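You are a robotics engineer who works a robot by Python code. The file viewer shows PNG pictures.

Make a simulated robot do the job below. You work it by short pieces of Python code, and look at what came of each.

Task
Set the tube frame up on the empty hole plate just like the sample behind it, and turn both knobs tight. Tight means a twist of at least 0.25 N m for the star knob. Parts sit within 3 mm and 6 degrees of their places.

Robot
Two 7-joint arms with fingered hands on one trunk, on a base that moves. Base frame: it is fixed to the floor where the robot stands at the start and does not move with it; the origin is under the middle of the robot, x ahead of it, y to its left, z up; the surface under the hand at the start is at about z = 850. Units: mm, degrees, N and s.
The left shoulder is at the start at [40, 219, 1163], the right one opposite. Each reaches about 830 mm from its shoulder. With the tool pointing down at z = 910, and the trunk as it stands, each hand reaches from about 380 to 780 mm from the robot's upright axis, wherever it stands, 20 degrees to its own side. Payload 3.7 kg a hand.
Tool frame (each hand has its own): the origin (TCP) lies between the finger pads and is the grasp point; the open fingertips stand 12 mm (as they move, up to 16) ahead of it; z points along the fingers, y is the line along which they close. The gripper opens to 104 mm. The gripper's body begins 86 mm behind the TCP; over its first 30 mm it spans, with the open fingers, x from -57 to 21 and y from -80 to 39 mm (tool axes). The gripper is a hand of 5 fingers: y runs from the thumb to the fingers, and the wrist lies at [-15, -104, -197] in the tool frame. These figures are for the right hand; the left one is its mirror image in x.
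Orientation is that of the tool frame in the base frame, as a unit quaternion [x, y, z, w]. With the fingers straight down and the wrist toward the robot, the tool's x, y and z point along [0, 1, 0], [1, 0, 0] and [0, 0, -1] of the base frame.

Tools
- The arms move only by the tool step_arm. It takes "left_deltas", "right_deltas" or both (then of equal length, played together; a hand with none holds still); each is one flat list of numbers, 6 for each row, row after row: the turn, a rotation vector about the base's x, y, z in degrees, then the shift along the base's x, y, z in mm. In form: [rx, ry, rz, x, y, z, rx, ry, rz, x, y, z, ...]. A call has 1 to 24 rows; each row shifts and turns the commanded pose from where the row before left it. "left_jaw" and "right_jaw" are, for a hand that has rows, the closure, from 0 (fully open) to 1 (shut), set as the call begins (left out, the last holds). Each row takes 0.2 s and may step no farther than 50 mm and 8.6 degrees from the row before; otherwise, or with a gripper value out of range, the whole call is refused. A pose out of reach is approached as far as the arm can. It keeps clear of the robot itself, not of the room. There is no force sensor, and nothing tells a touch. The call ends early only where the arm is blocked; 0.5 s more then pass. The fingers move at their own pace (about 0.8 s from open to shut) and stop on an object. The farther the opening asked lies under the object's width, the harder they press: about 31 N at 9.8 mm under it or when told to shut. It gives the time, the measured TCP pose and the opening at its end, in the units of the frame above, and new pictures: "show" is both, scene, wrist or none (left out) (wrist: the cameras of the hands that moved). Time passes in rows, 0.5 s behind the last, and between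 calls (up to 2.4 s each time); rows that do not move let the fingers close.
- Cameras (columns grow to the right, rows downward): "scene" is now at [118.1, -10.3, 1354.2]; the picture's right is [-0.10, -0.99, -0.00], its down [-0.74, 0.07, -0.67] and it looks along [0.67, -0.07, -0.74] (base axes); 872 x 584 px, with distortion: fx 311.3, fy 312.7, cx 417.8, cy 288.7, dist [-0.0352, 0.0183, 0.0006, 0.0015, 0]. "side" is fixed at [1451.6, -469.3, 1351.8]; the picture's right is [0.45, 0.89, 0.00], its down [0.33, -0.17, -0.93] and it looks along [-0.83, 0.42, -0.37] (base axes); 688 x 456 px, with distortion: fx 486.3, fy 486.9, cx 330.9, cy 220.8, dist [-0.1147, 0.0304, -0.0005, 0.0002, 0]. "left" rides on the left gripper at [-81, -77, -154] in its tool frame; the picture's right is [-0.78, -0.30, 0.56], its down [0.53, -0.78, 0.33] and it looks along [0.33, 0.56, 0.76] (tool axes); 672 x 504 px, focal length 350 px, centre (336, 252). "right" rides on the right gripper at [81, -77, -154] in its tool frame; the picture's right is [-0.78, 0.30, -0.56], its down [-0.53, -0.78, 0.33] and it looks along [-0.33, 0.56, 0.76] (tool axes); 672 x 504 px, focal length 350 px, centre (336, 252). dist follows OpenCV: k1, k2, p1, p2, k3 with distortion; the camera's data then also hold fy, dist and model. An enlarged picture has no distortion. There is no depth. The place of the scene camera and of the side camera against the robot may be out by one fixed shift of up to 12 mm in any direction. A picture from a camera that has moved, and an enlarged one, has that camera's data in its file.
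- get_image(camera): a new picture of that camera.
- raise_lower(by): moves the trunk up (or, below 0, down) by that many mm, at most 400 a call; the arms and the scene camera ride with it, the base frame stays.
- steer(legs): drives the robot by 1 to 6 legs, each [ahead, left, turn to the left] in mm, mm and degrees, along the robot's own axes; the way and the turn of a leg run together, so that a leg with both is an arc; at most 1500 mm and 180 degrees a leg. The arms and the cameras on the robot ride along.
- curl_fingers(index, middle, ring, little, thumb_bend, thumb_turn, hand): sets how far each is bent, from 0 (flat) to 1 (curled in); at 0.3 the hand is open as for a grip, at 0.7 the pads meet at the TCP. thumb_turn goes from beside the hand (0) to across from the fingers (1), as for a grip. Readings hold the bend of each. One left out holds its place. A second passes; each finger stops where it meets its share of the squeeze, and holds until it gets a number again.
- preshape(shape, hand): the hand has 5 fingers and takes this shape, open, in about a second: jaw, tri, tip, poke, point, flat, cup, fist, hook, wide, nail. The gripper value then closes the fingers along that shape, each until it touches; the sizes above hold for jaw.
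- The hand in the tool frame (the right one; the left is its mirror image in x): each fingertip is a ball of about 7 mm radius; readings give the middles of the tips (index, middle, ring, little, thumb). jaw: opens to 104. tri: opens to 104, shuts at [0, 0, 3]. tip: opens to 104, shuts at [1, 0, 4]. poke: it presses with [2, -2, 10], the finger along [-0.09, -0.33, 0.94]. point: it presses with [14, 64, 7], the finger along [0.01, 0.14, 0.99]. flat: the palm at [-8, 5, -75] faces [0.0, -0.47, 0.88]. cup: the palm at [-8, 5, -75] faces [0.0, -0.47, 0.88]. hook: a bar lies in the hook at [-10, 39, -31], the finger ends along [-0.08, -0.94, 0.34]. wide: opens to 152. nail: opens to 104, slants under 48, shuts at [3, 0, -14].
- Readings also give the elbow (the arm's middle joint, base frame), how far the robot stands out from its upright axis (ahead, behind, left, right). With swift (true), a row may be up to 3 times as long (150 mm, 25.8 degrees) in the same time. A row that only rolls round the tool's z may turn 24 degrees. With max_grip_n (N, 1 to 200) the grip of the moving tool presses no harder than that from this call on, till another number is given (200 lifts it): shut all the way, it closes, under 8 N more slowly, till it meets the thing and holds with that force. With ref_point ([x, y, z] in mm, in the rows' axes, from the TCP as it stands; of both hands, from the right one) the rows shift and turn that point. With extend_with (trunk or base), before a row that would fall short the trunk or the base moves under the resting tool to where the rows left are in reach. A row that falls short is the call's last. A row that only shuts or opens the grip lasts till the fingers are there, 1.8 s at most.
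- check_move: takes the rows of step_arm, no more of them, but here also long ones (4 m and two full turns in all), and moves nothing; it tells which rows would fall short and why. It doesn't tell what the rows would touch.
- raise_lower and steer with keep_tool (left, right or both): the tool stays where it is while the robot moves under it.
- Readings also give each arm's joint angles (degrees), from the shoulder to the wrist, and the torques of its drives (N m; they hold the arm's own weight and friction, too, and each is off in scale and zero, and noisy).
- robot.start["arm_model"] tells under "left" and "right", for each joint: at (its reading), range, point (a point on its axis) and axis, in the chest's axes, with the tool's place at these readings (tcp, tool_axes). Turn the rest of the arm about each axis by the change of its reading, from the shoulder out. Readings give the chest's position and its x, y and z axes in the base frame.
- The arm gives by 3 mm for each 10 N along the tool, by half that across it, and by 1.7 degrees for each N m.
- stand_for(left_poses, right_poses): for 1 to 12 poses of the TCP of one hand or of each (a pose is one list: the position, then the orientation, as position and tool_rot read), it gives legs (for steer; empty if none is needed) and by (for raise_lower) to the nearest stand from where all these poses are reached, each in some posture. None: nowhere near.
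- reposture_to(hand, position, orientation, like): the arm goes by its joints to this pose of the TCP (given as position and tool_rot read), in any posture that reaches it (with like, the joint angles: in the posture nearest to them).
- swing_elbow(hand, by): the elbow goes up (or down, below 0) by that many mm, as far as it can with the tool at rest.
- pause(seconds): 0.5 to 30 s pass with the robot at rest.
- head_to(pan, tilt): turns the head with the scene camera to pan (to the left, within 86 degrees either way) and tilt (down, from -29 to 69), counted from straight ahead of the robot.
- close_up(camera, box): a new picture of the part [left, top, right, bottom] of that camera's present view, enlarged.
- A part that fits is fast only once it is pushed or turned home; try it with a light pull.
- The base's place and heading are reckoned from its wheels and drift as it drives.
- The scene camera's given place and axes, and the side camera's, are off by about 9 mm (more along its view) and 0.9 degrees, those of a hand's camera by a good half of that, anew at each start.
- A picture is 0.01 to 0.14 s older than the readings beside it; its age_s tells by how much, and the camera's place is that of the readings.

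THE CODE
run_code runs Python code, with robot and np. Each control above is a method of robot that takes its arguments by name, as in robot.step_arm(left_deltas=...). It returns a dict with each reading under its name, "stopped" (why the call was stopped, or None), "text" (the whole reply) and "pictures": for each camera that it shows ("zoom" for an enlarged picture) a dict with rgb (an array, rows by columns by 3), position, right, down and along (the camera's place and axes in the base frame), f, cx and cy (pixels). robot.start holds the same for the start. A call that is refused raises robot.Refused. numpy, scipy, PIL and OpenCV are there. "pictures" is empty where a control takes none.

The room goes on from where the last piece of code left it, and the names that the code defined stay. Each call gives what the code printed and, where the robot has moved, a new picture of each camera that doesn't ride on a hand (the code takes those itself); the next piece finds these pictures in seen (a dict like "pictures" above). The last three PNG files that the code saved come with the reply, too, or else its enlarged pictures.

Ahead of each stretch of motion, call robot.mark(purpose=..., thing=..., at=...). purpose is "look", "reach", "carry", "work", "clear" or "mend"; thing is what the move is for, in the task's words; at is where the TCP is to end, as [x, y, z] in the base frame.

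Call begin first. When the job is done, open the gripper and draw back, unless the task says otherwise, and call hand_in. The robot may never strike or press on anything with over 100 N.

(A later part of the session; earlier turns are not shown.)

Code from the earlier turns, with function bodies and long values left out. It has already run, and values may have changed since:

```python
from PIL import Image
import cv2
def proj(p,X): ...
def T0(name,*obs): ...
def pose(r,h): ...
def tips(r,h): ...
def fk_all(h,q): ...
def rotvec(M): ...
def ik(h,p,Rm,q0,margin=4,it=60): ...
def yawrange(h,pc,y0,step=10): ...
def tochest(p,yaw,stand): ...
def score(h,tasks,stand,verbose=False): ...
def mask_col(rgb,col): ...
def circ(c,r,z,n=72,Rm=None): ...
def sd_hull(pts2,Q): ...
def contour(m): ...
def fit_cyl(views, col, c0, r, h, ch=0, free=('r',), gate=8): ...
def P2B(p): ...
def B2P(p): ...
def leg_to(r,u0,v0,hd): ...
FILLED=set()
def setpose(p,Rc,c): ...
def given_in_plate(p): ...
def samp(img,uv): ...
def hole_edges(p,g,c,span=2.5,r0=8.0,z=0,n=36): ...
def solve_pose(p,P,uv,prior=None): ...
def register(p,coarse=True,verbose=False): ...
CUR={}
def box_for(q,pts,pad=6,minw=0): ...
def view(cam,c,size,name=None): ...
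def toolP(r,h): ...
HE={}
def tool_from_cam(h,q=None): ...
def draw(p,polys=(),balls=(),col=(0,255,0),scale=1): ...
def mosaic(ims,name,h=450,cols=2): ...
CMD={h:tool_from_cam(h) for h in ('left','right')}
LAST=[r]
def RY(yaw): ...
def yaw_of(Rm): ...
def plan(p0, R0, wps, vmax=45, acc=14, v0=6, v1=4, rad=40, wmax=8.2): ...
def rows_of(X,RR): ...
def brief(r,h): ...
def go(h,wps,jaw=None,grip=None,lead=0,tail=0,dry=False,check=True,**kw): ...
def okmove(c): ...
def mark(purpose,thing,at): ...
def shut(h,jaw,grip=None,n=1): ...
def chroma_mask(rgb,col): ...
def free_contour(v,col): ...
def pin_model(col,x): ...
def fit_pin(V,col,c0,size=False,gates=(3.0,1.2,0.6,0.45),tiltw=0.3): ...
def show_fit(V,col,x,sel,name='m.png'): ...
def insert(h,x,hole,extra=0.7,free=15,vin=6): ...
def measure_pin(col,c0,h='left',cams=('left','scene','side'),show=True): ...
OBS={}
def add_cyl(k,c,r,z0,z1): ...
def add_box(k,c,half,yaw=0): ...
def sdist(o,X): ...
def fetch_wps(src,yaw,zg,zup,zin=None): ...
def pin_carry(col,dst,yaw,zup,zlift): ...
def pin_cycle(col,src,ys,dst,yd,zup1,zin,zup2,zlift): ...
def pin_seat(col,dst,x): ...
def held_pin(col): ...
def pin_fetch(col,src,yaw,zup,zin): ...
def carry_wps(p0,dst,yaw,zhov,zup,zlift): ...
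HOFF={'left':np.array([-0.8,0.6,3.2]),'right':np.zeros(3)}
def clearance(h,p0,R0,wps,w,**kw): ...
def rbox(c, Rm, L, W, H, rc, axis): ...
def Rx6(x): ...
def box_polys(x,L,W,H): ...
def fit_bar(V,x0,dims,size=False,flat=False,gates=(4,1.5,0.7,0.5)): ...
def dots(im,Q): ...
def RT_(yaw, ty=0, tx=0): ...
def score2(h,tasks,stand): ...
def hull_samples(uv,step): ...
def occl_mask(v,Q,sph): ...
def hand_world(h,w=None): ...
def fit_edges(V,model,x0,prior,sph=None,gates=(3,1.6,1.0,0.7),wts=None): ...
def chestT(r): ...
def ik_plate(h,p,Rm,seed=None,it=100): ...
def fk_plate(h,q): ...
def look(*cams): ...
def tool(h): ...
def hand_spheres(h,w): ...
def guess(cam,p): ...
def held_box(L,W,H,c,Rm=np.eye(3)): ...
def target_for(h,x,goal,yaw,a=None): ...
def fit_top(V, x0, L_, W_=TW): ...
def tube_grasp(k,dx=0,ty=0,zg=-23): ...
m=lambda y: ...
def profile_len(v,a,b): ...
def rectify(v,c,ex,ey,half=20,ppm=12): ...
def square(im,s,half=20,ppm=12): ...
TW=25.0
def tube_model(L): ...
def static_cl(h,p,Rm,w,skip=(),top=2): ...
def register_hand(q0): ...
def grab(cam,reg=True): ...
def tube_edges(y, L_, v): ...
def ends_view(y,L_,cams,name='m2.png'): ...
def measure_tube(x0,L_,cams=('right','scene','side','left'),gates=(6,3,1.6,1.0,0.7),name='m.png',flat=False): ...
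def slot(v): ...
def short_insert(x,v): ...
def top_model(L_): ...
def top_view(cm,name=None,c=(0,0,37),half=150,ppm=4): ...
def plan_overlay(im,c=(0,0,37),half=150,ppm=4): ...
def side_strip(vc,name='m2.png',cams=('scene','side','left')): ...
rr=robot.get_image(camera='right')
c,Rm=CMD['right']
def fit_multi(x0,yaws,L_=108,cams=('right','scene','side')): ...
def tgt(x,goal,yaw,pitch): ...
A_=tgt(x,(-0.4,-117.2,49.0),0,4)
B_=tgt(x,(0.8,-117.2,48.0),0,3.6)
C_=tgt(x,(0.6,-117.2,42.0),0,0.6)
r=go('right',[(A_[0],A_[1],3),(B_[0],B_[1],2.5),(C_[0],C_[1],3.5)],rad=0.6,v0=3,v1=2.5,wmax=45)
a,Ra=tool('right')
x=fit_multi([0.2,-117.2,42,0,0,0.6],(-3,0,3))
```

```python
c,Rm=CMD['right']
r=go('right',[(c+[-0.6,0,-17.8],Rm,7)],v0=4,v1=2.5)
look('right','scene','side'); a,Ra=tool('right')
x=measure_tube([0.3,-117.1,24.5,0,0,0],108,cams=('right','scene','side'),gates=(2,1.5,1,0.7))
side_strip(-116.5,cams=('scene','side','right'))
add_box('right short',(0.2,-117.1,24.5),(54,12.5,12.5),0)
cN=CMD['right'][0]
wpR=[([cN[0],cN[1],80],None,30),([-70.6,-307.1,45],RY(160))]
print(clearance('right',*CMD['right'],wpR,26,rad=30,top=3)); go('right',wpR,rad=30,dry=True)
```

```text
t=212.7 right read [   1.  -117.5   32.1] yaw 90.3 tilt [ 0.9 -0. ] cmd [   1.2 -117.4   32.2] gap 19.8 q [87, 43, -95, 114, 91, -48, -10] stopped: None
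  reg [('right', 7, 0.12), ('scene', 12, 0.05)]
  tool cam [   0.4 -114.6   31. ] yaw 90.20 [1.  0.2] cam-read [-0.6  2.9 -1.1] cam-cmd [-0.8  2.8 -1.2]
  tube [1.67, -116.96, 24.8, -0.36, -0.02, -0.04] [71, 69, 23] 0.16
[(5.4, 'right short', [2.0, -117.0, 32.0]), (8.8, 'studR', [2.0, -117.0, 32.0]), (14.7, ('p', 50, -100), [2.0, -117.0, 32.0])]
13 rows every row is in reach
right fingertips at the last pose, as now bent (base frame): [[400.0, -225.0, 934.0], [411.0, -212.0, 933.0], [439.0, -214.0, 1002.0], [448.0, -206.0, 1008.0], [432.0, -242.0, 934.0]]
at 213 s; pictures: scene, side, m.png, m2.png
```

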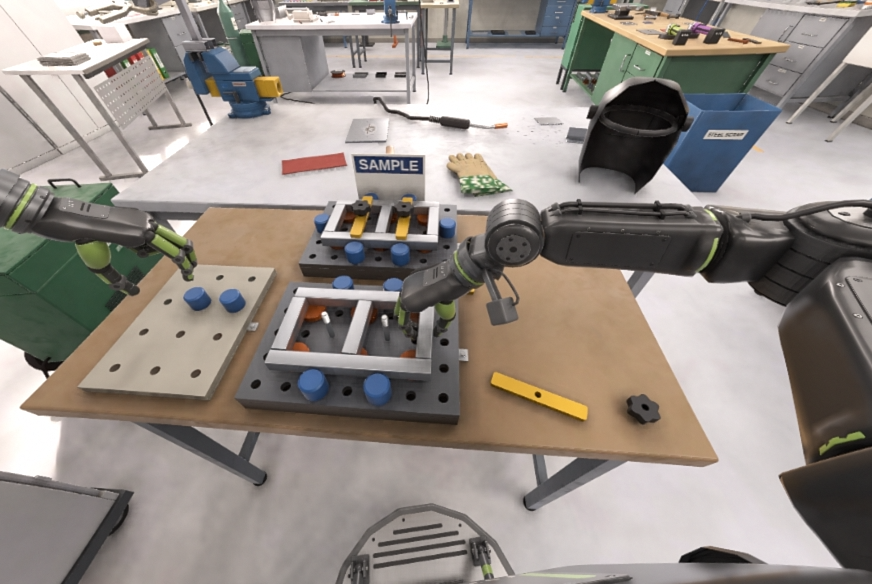

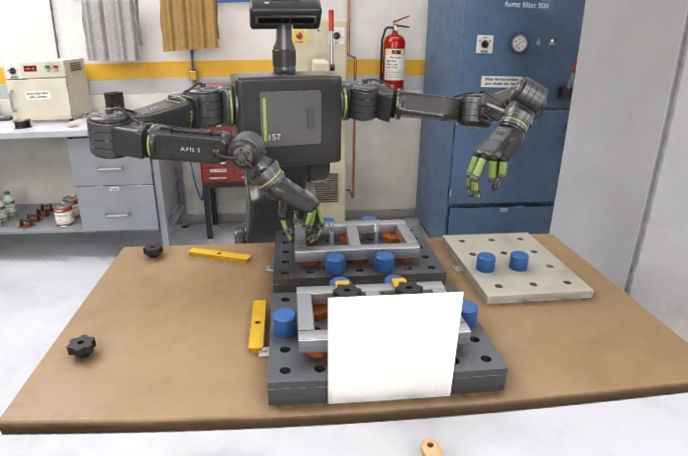

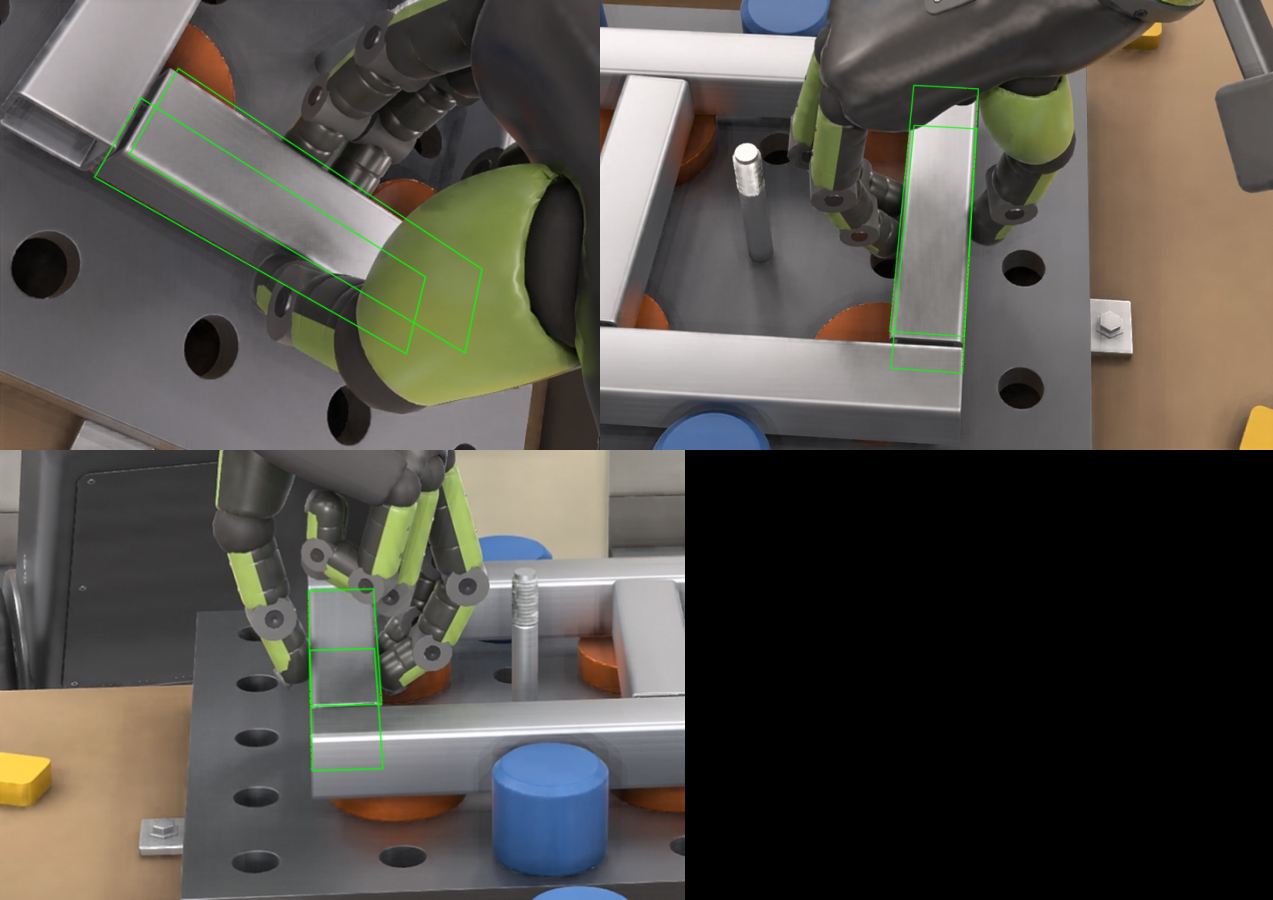

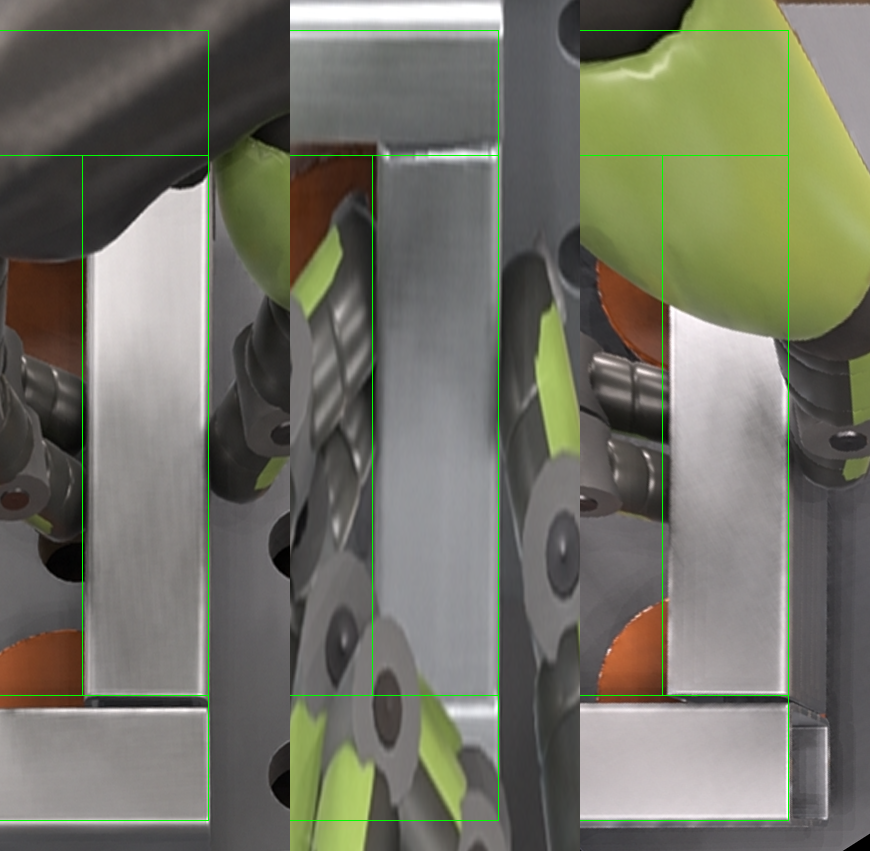

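```python
def go2(spec,jaws={},grip=None):
    # spec: hand -> (waypoints, lead rows, plan options); both hands move in one call
    R_={};END={}
    for h,(wps,lead,kw) in spec.items():
        X,RR=plan(*CMD[h],wps,**kw); R_[h]=np.vstack([np.zeros((lead,6)),rows_of(X,RR)]); END[h]=(X[-1],RR[-1].as_matrix())
    n=max(len(v) for v in R_.values()); assert n<=24,n
    a={h+'_deltas':np.vstack([v,np.zeros((n-len(v),6))]).ravel().round(4).tolist() for h,v in R_.items()}
    c=robot.check_move(**a)
    if not okmove(c): print(c['text']); raise RuntimeError('check failed')
    a.update({h+'_jaw':j for h,j in jaws.items()})
    if grip is not None: a['max_grip_n']=grip
    r=robot.step_arm(**a); LAST[0]=r
    for h in spec: CMD[h]=END[h]; brief(r,h)
    if r['stopped']: print(r['text']); raise RuntimeError('stopped')
    return r
HOFF['left']=np.array([-0.5,0.5,1.5])
gL=np.array([74.3,278.8,-2.0]); wpL=[([gL[0],gL[1],55],RY(-20)),(gL,None,20)]
print(clearance('left',*CMD['left'],wpL,37,rad=30,top=3))
mark('reach','blue stop',gL)
r=go2({'right':(wpR,1,dict(rad=30,v0=3)),'left':(wpL,2,dict(rad=30,vmax=30))},jaws={'right':0.62,'left':0.44})
look('scene','side','left','right'); aL,_=tool('left'); aR,_=tool('right')
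mosaic([plan_overlay(top_view('scene'))[220:980]],'top.png',h=760,cols=1)
xF=measure_tube([67,-1,24.5,90,0,0],258.5,cams=('scene','side'),gates=(2,1.5,1,0.7),name=None,flat=True)
xN=measure_tube([-68.3,0,24.5,90.2,0,0],258.5,cams=('scene','side'),gates=(2,1.5,1,0.7),flat=True,name=None)
Image.fromarray(np.hstack([CUR['left']['rgb'],CUR['right']['rgb']])).save('hands.png')
```

```text
[(9.4, ('t', 73, 279), [74.0, 279.0, 11.0]), (11.7, 'tray', [74.0, 279.0, -0.0]), (29.7, 'table', [74.0, 279.0, -0.0])]
t=217.5 right read [ -70.8 -304.7   44.9] yaw 160.2 tilt [0.3 0. ] cmd [ -70.6 -307.1   45. ] gap 39.4 q [84, 61, -88, 116, 122, -91, -94] stopped: None
t=217.5 left read [ 74.3 279.4  -0.6] yaw -20.0 tilt [-0.3 -0. ] cmd [ 74.3 278.8  -2. ] gap 58.3 q [67, 62, -71, 86, 86, -51, -11] stopped: None
  reg [('scene', 16, 0.06), ('left', 4, 0.05), ('right', 0, 9)]
  tool cam [ 73.2 279.1  -1.6] yaw -20.26 [-0.1  0. ] cam-read [-1.1 -0.3 -1. ] cam-cmd [-1.1  0.3  0.4]
  tool cam [ -70.8 -304.7   44.9] yaw 160.20 [0.3 0. ] cam-read [-0. -0.  0.] cam-cmd [-0.2  2.4 -0.1]
  tube [67.32, -0.92, 24.69, 90.22, 0.0, 0.0] [200, 160] 0.18
  tube [-68.34, 0.12, 24.66, 90.18, 0.0, 0.05] [216, 142] 0.13
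at 217 s; pictures: scene, side, top.png, hands.png
```

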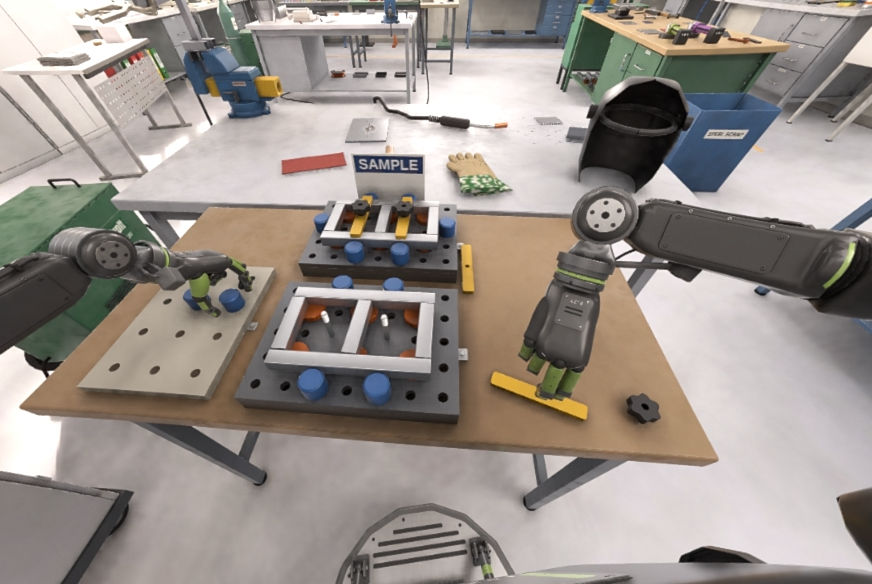

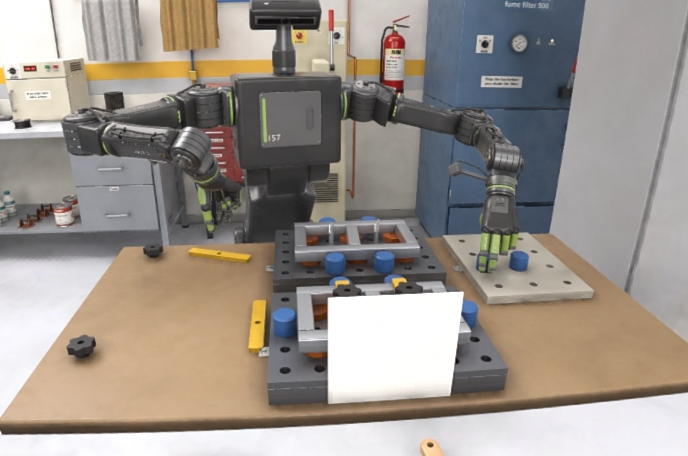

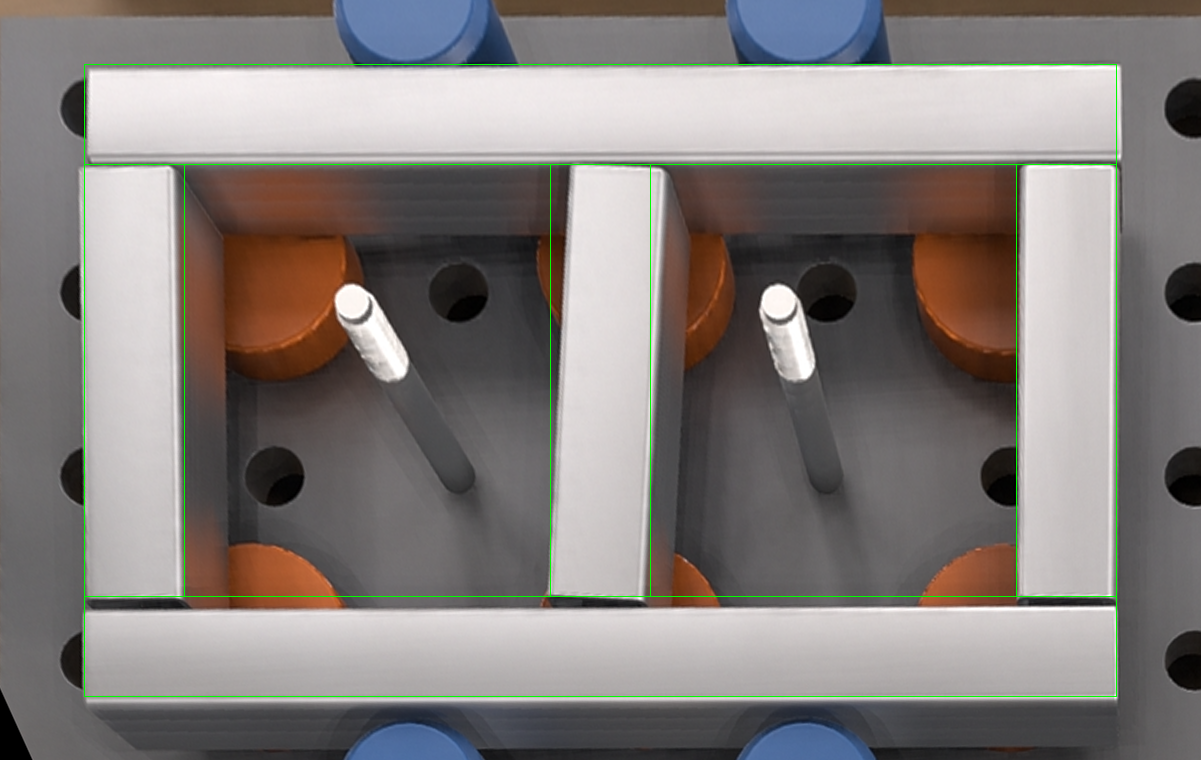

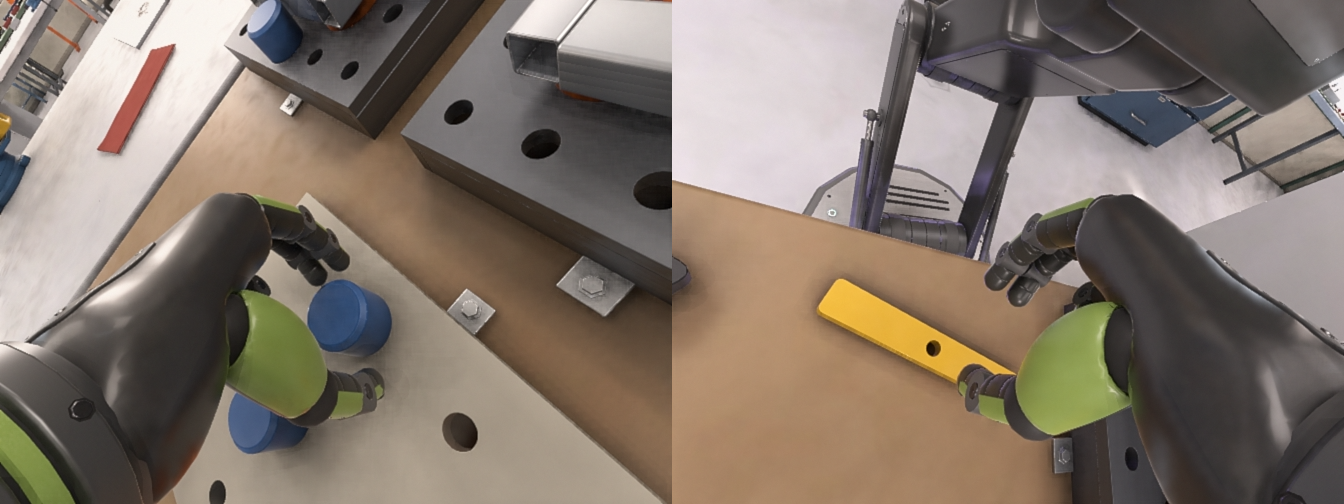

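```python
add_box('far tube',(xF[0],xF[1],24.5),(129,12.5,12.5),90)
r=shut('left',1.0,grip=16); assert 26<r['left_finger_gap']<38
OBS.pop(('t',73,279)); c=CMD['left'][0]
wp=[([c[0],c[1],70],None,24),([50,140,116],RY(-15)),([1.5,-155,114],RY(-6)),([1.5,-155,42],None,22)]
cl=clearance('left',*CMD['left'],wp,24,held=held_pin('blue'),rad=30,top=4,skip=['tray','table']); print(cl); assert cl[0][0]>3
X,RR=plan(*CMD['left'],wp,rad=30); SL=hand_spheres('left',24); SR=hand_spheres('right',26); WR=CMD['right'][0]+SR[:,:3]@CMD['right'][1].T
print('to right hand',min((np.linalg.norm((p+SL[:,:3]@m.T)[:,None]-WR[None],axis=2)-SL[:,3][:,None]-SR[:,3][None]).min() for p,m in zip(X,RR.as_matrix())))
mark('carry','blue stop',(0,-150,23))
r=go('left',wp,rad=30,v0=4)
look('left'); p,Rm=tool('left')
x,n,e=measure_pin('blue',[p[0]-1.2,p[1]+0.3,p[2]-22.5])
```

```text
t=219.2 left read [ 72.9 279.6  -0.9] yaw -20.0 tilt [-0.3 -0. ] cmd [ 74.3 278.8  -2. ] gap 33.2 q [67, 62, -71, 86, 86, -51, -11] stopped: None
  tips [[-8.5, 22.8, 4.1], [8.8, 22.0, 3.6], [24.8, -7.2, -59.8], [35.8, -6.9, -65.9], [-1.2, -24.8, 3.2]]
[(5.5, 'right short', [1.0, -154.0, 55.0]), (8.0, 'plate', [1.0, -154.0, 44.0]), (19.6, 'far tube', [1.0, -154.0, 44.0]), (20.6, 'studR', [17.0, -56.0, 116.0])]
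to right hand 25.03065075606996
t=223.8 left read [   1.  -154.4   44.2] yaw -5.8 tilt [-0.2 -0. ] cmd [   1.5 -155.    42. ] gap 30.5 q [80, 10, -87, 114, 44, -92, 84] stopped: None
  reg [('left', 1, 9)]
  tool cam [   1.  -154.4   44.2] yaw -5.85 [-0.2 -0. ] cam-read [-0.  0.  0.] cam-cmd [-0.5  0.6  2.2]
  pin [0.19, -153.48, 21.42, 0.81, 0.0] [32, 59] 0.13 [(1, 9), (9, 0.06), (None, None)]
at 224 s; pictures: scene, side, m.png
```

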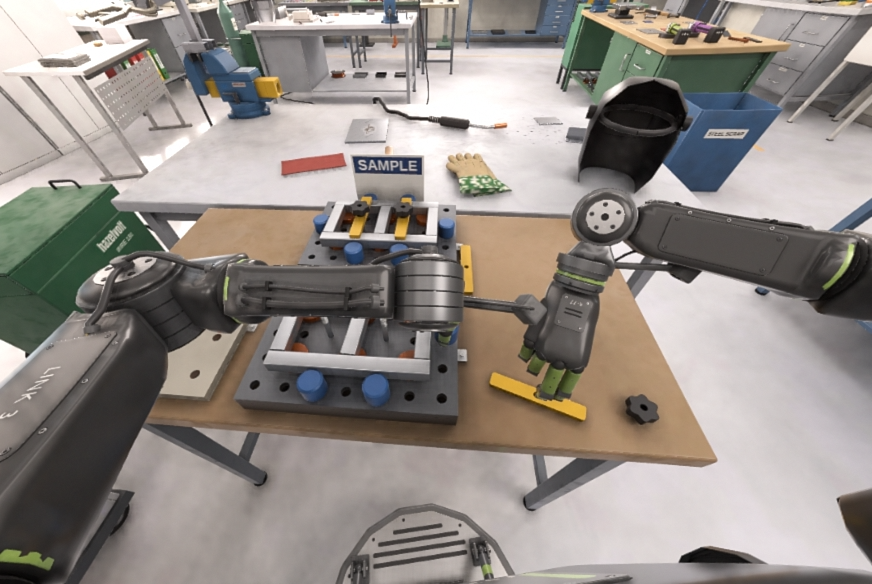

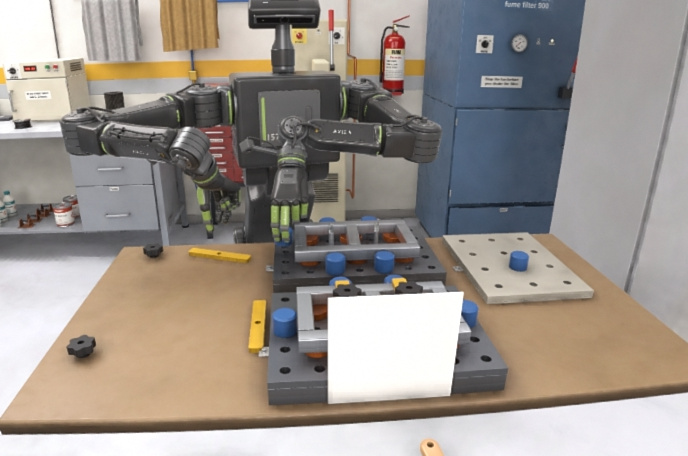

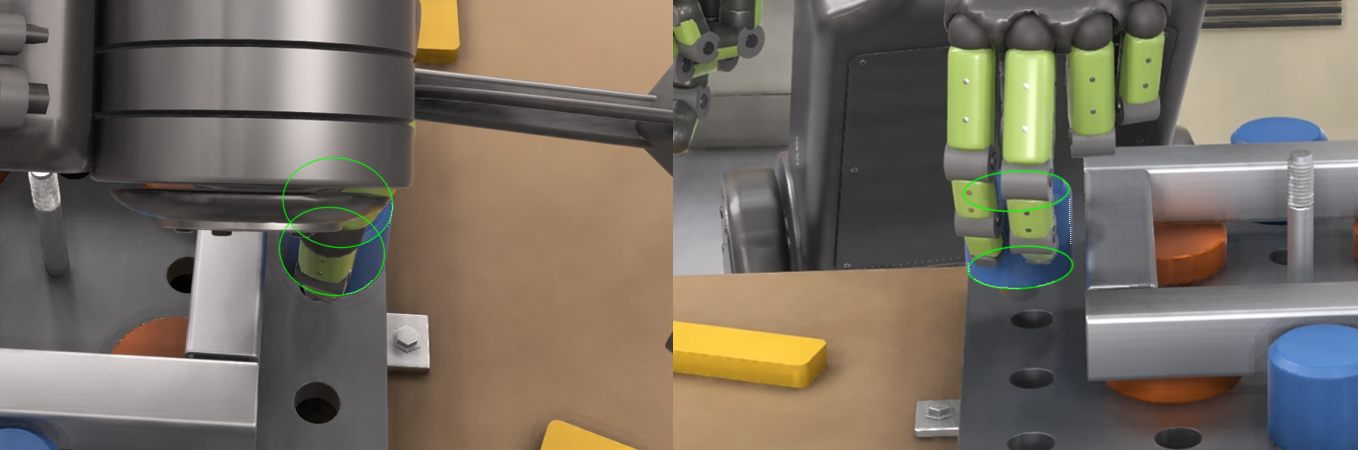

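```python
x[3:5]=0; x[0]=0.05
r=insert('left',x,(0,-150.2),free=15,vin=5)
x,n,e=measure_pin('blue',[0,-150,0]); p,Rm=tool('left')
assert abs(x[2])<1.5 and np.hypot(x[0],x[1]+150)<1.8 and p[2]<26
add_cyl(('p',0,-150),(0,-150),19.4,0,33); FILLED.add((0,-150))
c=CMD['left'][0]; gL=np.array([74.3,354.8,-2.0])
wp=[([c[0],c[1],96],None,30),([50,130,94],RY(-10)),([gL[0],gL[1],50],RY(-12)),(gL,None,20)]
cl=clearance('left',*CMD['left'],wp,37,rad=30,top=3,skip=['plate']); print(cl); assert cl[0][0]>2.5
mark('reach','blue stop',gL)
r=go('left',wp,jaw=0.44,lead=1,rad=30,v0=4)
b,_=toolP(r,'left'); assert np.linalg.norm(b-gL)<6
r=shut('left',1.0,grip=16); assert 26<r['left_finger_gap']<38
OBS.pop(('t',73,355)); c=CMD['left'][0]
wp=[([c[0],c[1],62],None,24),([1.5,155.5,74],RY(-3)),([1.5,155.5,42],None,18)]
cl=clearance('left',*CMD['left'],wp,24,held=held_pin('blue'),rad=25,top=3,skip=['tray','table']); print(cl); assert cl[0][0]>2.5
mark('carry','blue stop',(0,150,23))
r=go('left',wp,rad=25,v0=4)
look('left'); p,Rm=tool('left')
x,n,e=measure_pin('blue',[p[0]-1.2,p[1]+0.3,p[2]-22.5])
```

```text
t=225.2 left read [   0.3 -149.8   23.4] yaw -5.8 tilt [-0.1  0.1] cmd [   1.4 -151.7   19.9] gap 30.5 q [78, 10, -89, 114, 42, -90, 84] stopped: None
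  pin [-0.2, -150.61, -0.19, -0.61, -0.71] [87, 9, 10] 0.21 [(3, 0.05), (10, 0.06), (None, None)]
  tool cam [   0.8 -150.4   24.4] yaw -5.97 [-0.1  0.1] cam-read [ 0.5 -0.6  1. ] cam-cmd [-0.7  1.3  4.5]
[(7.4, 'right short', [1.0, -151.0, 21.0]), (8.2, 'far tube', [1.0, -151.0, 21.0]), (9.0, ('p', 0, -150), [1.0, -151.0, 21.0])]
t=231.0 left read [ 73.7 357.   -0.2] yaw -11.9 tilt [-0.3  0.2] cmd [ 74.3 354.8  -2. ] gap 57.9 q [68, 63, -71, 76, 90, -51, -16] stopped: None
t=232.9 left read [ 73.5 356.8  -0.6] yaw -11.9 tilt [-0.2  0.1] cmd [ 74.3 354.8  -2. ] gap 30.4 q [68, 63, -71, 76, 90, -51, -16] stopped: None
  tips [[-9.1, 22.2, 4.1], [9.2, 21.4, 4.4], [24.1, -7.0, -61.0], [36.1, -8.3, -66.9], [0.8, -25.8, 2.9]]
[(5.9, 'left short', [1.0, 156.0, 55.0]), (8.0, 'plate', [1.0, 156.0, 44.0]), (24.0, 'far tube', [1.0, 156.0, 44.0])]
t=236.2 left read [  1.3 157.2  43.5] yaw -3.0 tilt [-0.2 -0. ] cmd [  1.5 155.5  42. ] gap 30.0 q [75, 65, -77, 123, 57, -66, 48] stopped: None
  reg [('left', 10, 0.11)]
  tool cam [  1.7 158.7  43.6] yaw -3.06 [ 0.1 -0.2] cam-read [0.4 1.5 0.1] cam-cmd [0.2 3.2 1.6]
  pin [-0.13, 158.67, 19.9, 3.69, 0.92] [39, 22, 27] 0.17 [(10, 0.12), (15, 0.07), (None, None)]
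at 236 s; pictures: scene, side, m.png
```

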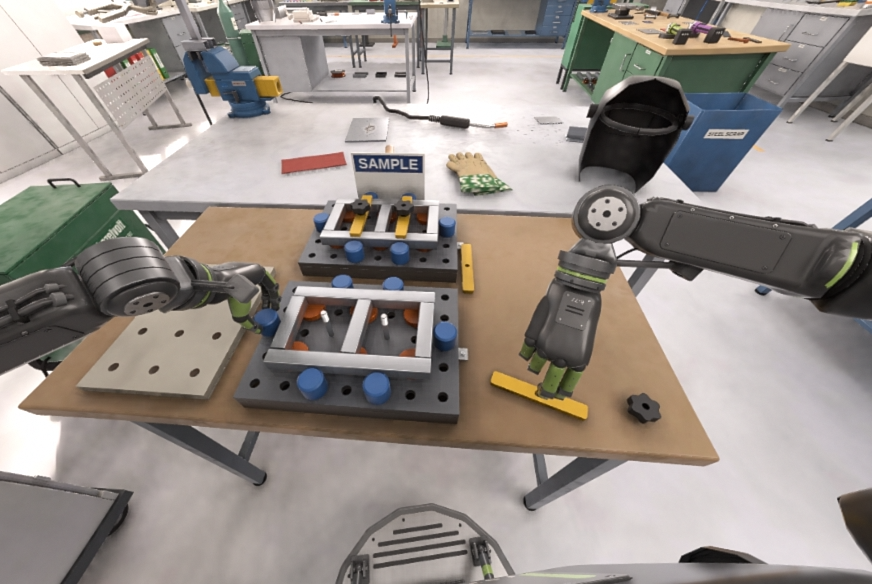

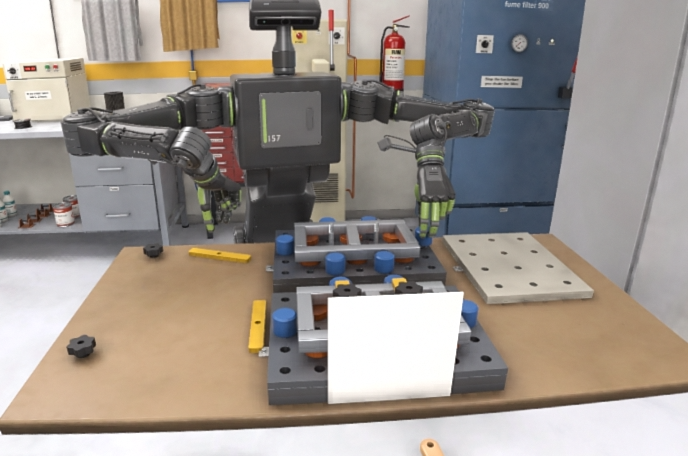

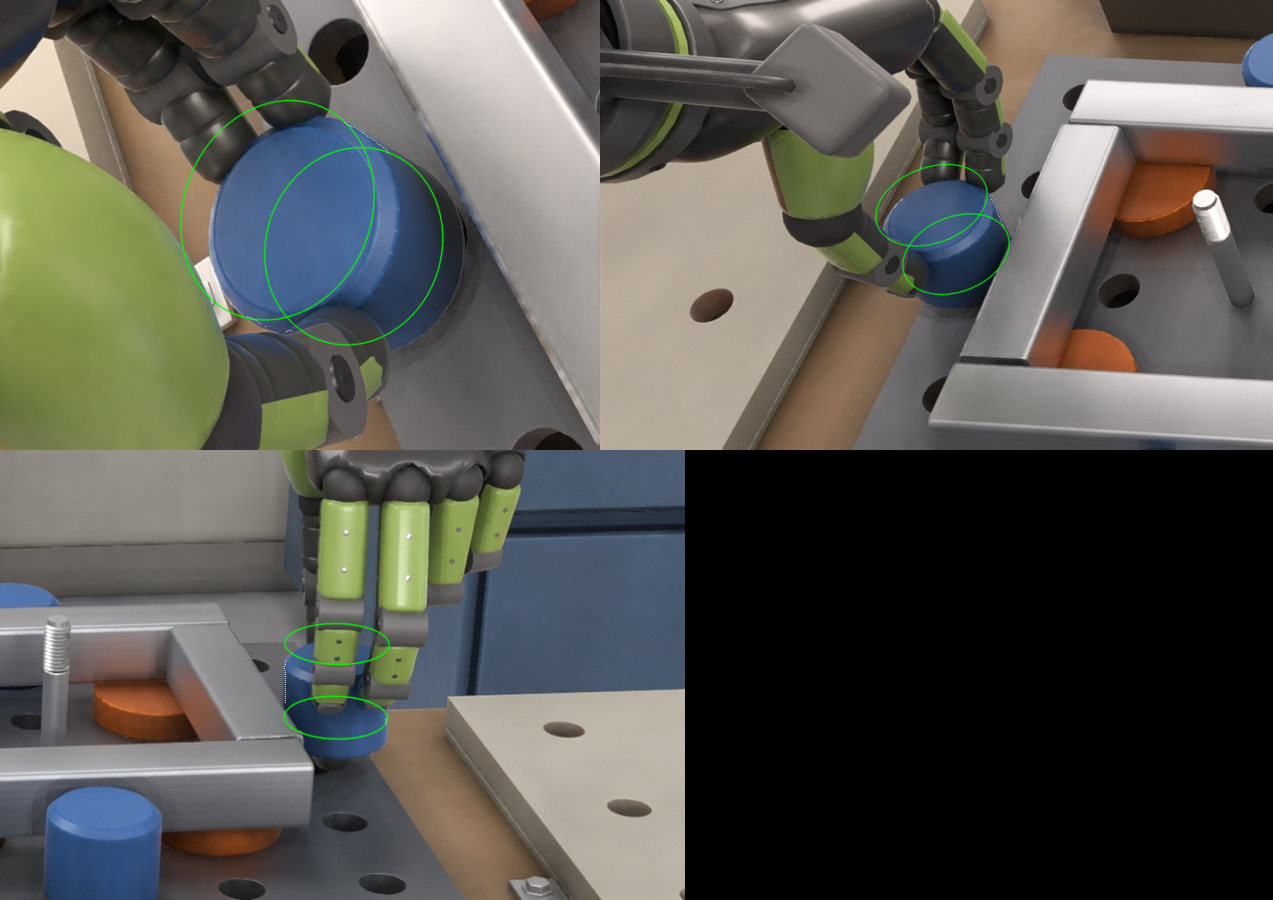

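```python
x,n,e=measure_pin('blue',[0,157.5,13]); print(LAST[0]['left_fingertips'])
_=view('side',[0,155,15],70,'side.png')
```

```text
pin [-0.98, 158.95, 10.77, 4.73, -0.26] [122, 39, 27] 0.19 [(10, 0.12), (15, 0.07), (None, None)]
[[-9.1, 22.2, 4.1], [9.2, 21.4, 4.4], [25.7, -4.6, -64.7], [37.3, -5.3, -71.0], [-0.4, -25.6, 3.4]]
at 236 s; pictures: m.png, side.png
```

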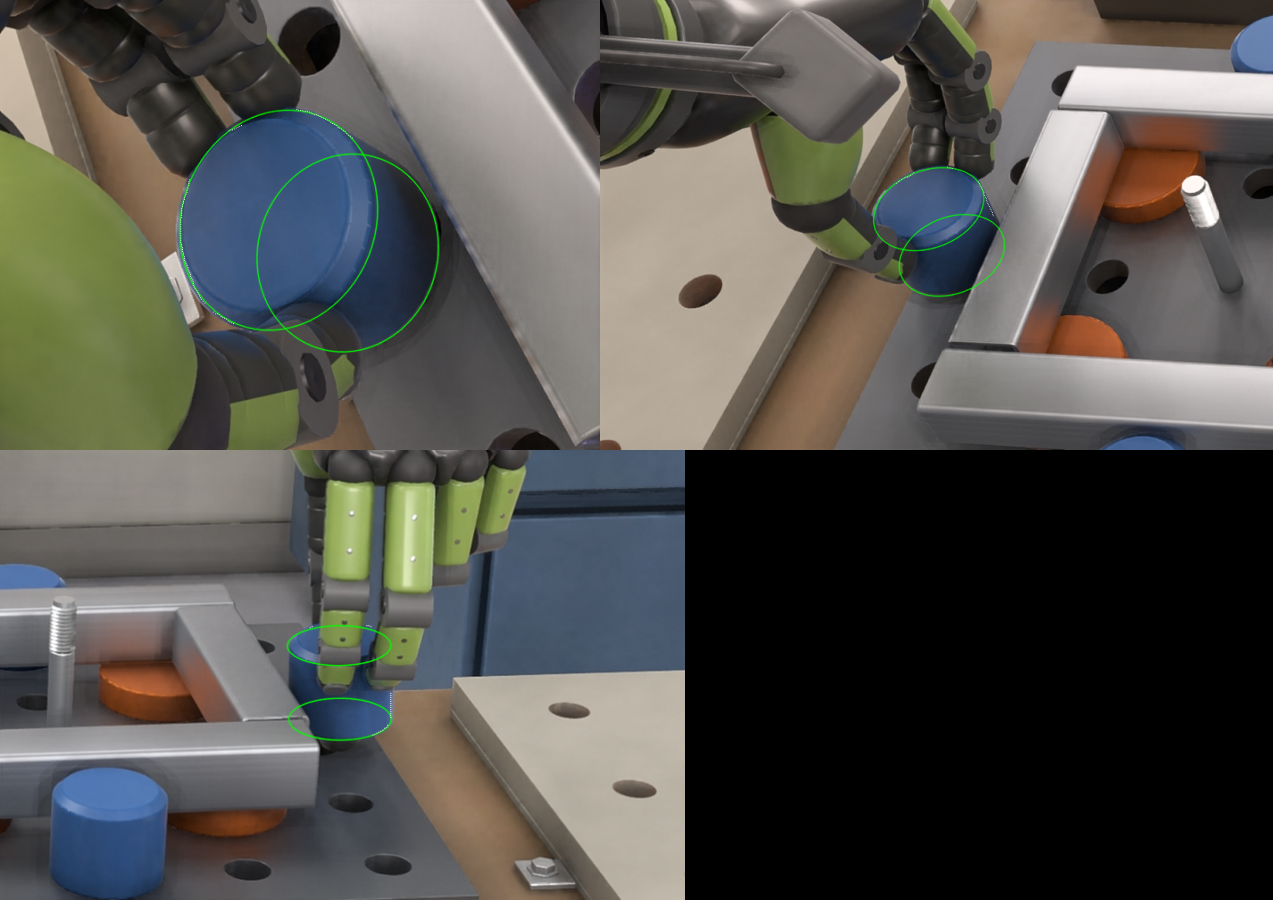

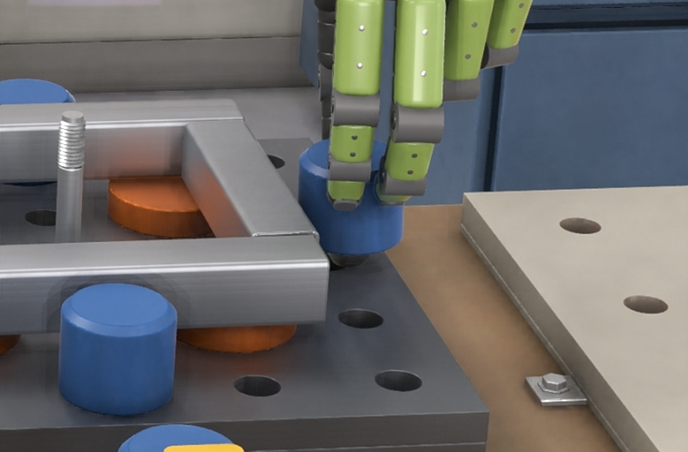

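```python
c,Rm=CMD['left']; a=p
Rc=cv2.Rodrigues(np.radians([-4.5,0,0.]))[0]
goal=np.array([0.0,150.0,12.0]); tp=c+(goal+Rc@(a-x[:3])-a); tR=Rc@Rm; print(tp-c)
r=go('left',[(tp,tR,4),(tp+[0,0,-12.6],None,3.5)],rad=1.5,v0=3,v1=2.5,wmax=30)
look('left'); p,Rm=tool('left')
x,n,e=measure_pin('blue',[0,150,0]); print(r['left_fingertips'])
```

```text
[ 1.  -6.4  1.1]
t=237.8 left read [  0.2 151.6  32.6] yaw -2.9 tilt [-0.2 -4.2] cmd [  2.5 149.1  30.5] gap 30.1 q [72, 66, -77, 122, 58, -61, 49] stopped: None
  reg [('left', 9, 0.11)]
  tool cam [  1.6 151.4  32.4] yaw -3.07 [ 0.  -4.3] cam-read [ 1.4 -0.2 -0.2] cam-cmd [-0.8  2.3  1.8]
  pin [-0.27, 150.18, -0.53, 2.22, -1.97] [115, 33, 26] 0.18 [(9, 0.12), (14, 0.05), (None, None)]
[[-9.1, 22.2, 4.1], [9.2, 21.4, 4.4], [25.7, -4.6, -64.7], [37.3, -5.3, -71.0], [-0.4, -25.6, 3.4]]
at 238 s; pictures: scene, side, m.png
```

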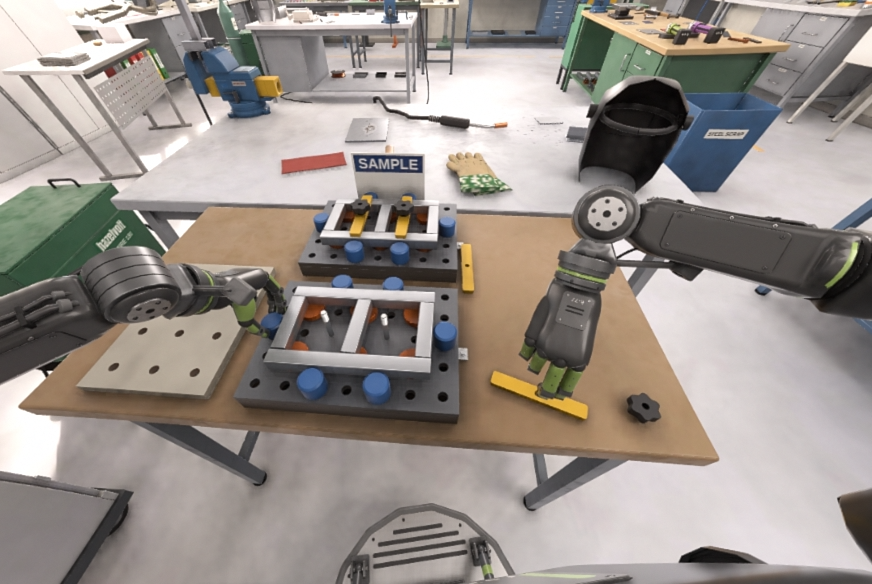

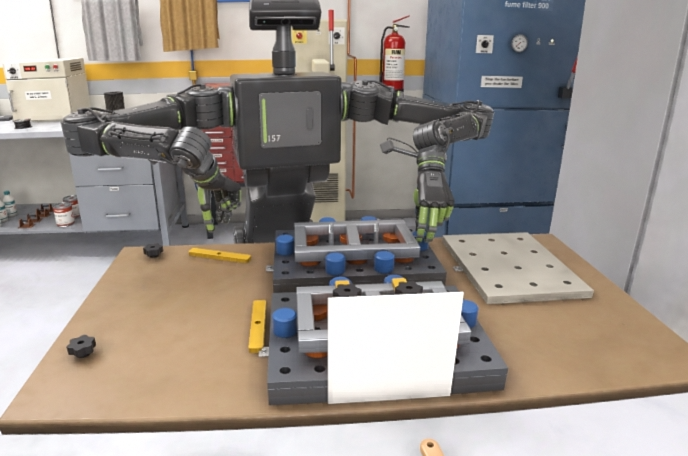

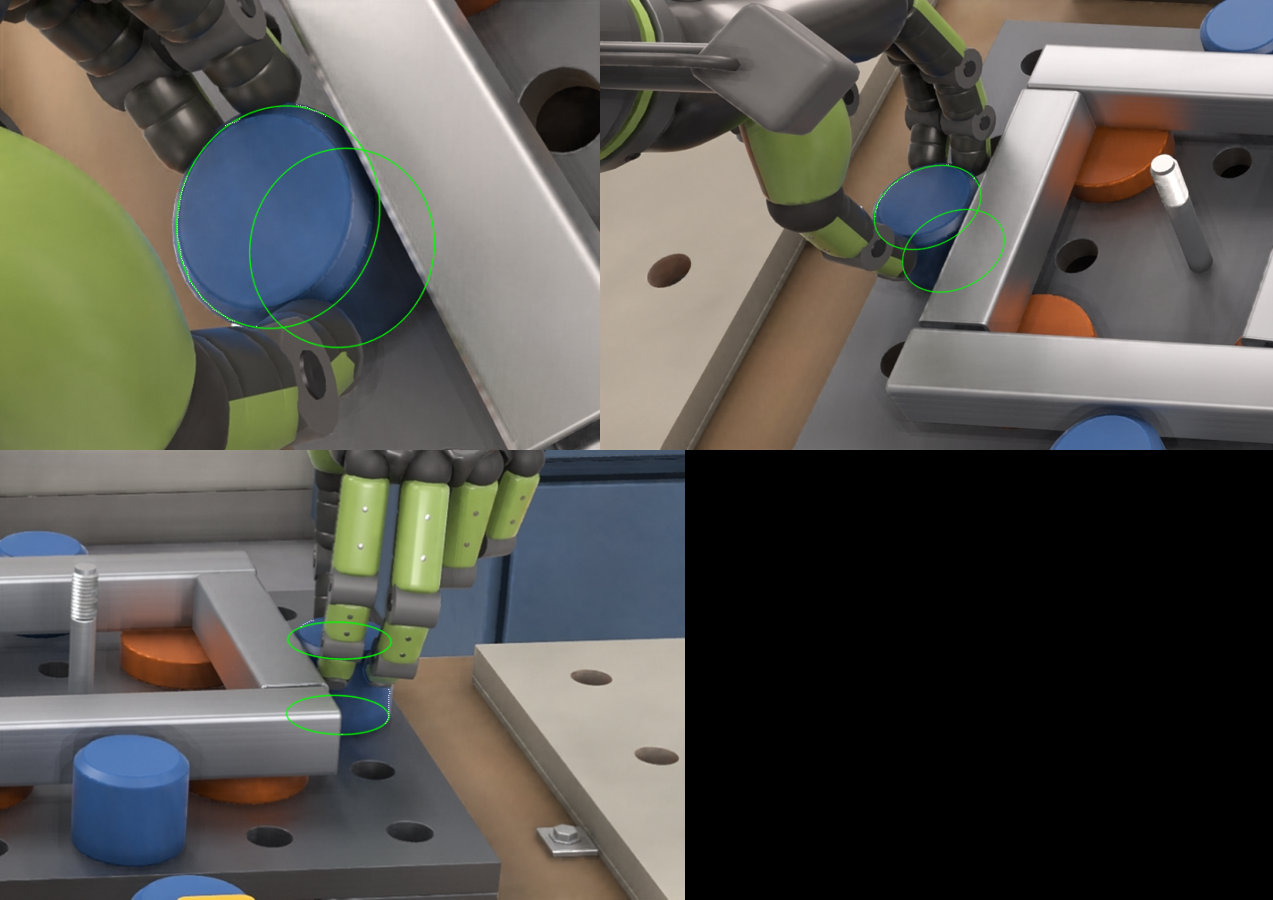

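```python
add_cyl(('p',0,150),(0,150),19.4,0,33); FILLED.add((0,150))
q=dict(CUR['left'])
for pos,yaw,tx in (((-20,280,130),-55,0),((-20,280,120),-55,-20),((-30,270,110),-50,-25),((-20,270,110),-60,-20)):
    Rm=RT_(yaw,0,tx); qq=setpose(q,Rm@HE['left'][0],np.array(pos)+Rm@HE['left'][1])
    print(pos,yaw,tx,qq['position'],proj(qq,[(0,50,70),(0,-50,90),(77,50,47),(-77,50,47),(77,-50,47),(-77,-50,47),(-100,150,0),(100,150,0)]).round().astype(int).tolist(),ik_plate('left',pos,Rm))
```

```text
(-20, 280, 130) -55 0 [-130.9  296.8  295.3] [[409, 71], [416, -33], [350, 107], [508, 64], [366, 34], [516, -27], [540, 198], [338, 212]] (array([ 73. ,  69.6, -56.5,  89.1, 111.1, -82.3, -47. ]), np.float64(1.2710574864626038e-13))
(-20, 280, 120) -55 -20 [-160.7  339.3  248.8] [[444, 127], [456, 51], [392, 164], [539, 117], [415, 109], [549, 51], [578, 241], [372, 259]] (array([ 36.3,  65.1, -14.8,  87.2, 116.2, -80.8, -56.4]), np.float64(5.684341886080802e-14))
(-30, 270, 110) -50 -25 [-182.2  325.   227.1] [[455, 136], [477, 59], [405, 172], [554, 129], [435, 117], [576, 60], [583, 263], [377, 266]] (array([ 19.8,  62.4,   1.6,  94.3, 114.2, -75.7, -53.4]), np.float64(1.1718571004216928e-13))
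(-20, 270, 110) -60 -20 [-155.   341.3  238.8] [[418, 134], [426, 62], [370, 174], [510, 120], [389, 121], [515, 59], [557, 239], [355, 270]] (array([ 39. ,  63.8, -18.8,  85.3, 117.7, -83.1, -60.6]), np.float64(1.530555893832145e-13))
at 238 s; pictures: none, as the robot has not moved
```

```python
c=CMD['left'][0]
wpL=[([c[0],c[1]+4,80],None,30),([-20,275,125],RT_(-55,0,-14))]
print(clearance('left',*CMD['left'],wpL,37,rad=30,top=3))
gB=np.array([-70.5,-309.0,-30.6]); wpR=[(gB,RT_(160.1,0,-1.2),22)]
mark('reach','clamp bar',gB)
r=go2({'left':(wpL,1,dict(rad=30,v0=3)),'right':(wpR,1,dict(v0=5,v1=2.5,acc=9))},jaws={'left':0.44})
look('scene','side','left','right')
b,Rb=toolP(r,'right'); tp=b+np.array(r['right_fingertips'])@Rb.T; balls=[(t,7) for t in tp]; print(tp)
pol=box_polys(np.array([-70.6,-307.1,-36.7,70.1,0,0]),154,24,10)
mosaic([draw(view(c,b+[0,0,5],110),pol,balls) for c in ('scene','side','right')]+[CUR['left']['rgb']],'m.png')
mosaic([plan_overlay(top_view('scene',half=180,ppm=3),half=180,ppm=3)[150:930]],'top.png',h=780,cols=1)
```

```text
[(-0.6, 'left short', [2.0, 150.0, 32.0]), (8.0, 'far tube', [2.0, 150.0, 32.0]), (8.1, ('p', 0, 150), [2.0, 150.0, 32.0])]
t=242.1 left read [-21.4 277.4 126.7] yaw -54.9 tilt [  8.1 -11.5] cmd [-20. 275. 125.] gap 59.1 q [71, 77, -63, 90, 128, -70, -60] stopped: None
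t=242.1 right read [ -69.5 -307.2  -28.9] yaw 160.0 tilt [-0.9  0.1] cmd [ -70.5 -309.   -30.6] gap 39.6 q [75, 59, -92, 111, 115, -85, -101] stopped: None
  reg [('scene', 15, 0.05), ('left', 7, 0.07), ('right', 0, 9)]
[[ -98.1 -305.9  -32.8]
 [ -91.2 -290.2  -32.9]
 [ -52.7 -285.7   26.2]
 [ -48.5 -276.1   33.6]
 [ -43.3 -316.7  -32.4]]
at 242 s; pictures: scene, side, m.png, top.png
```

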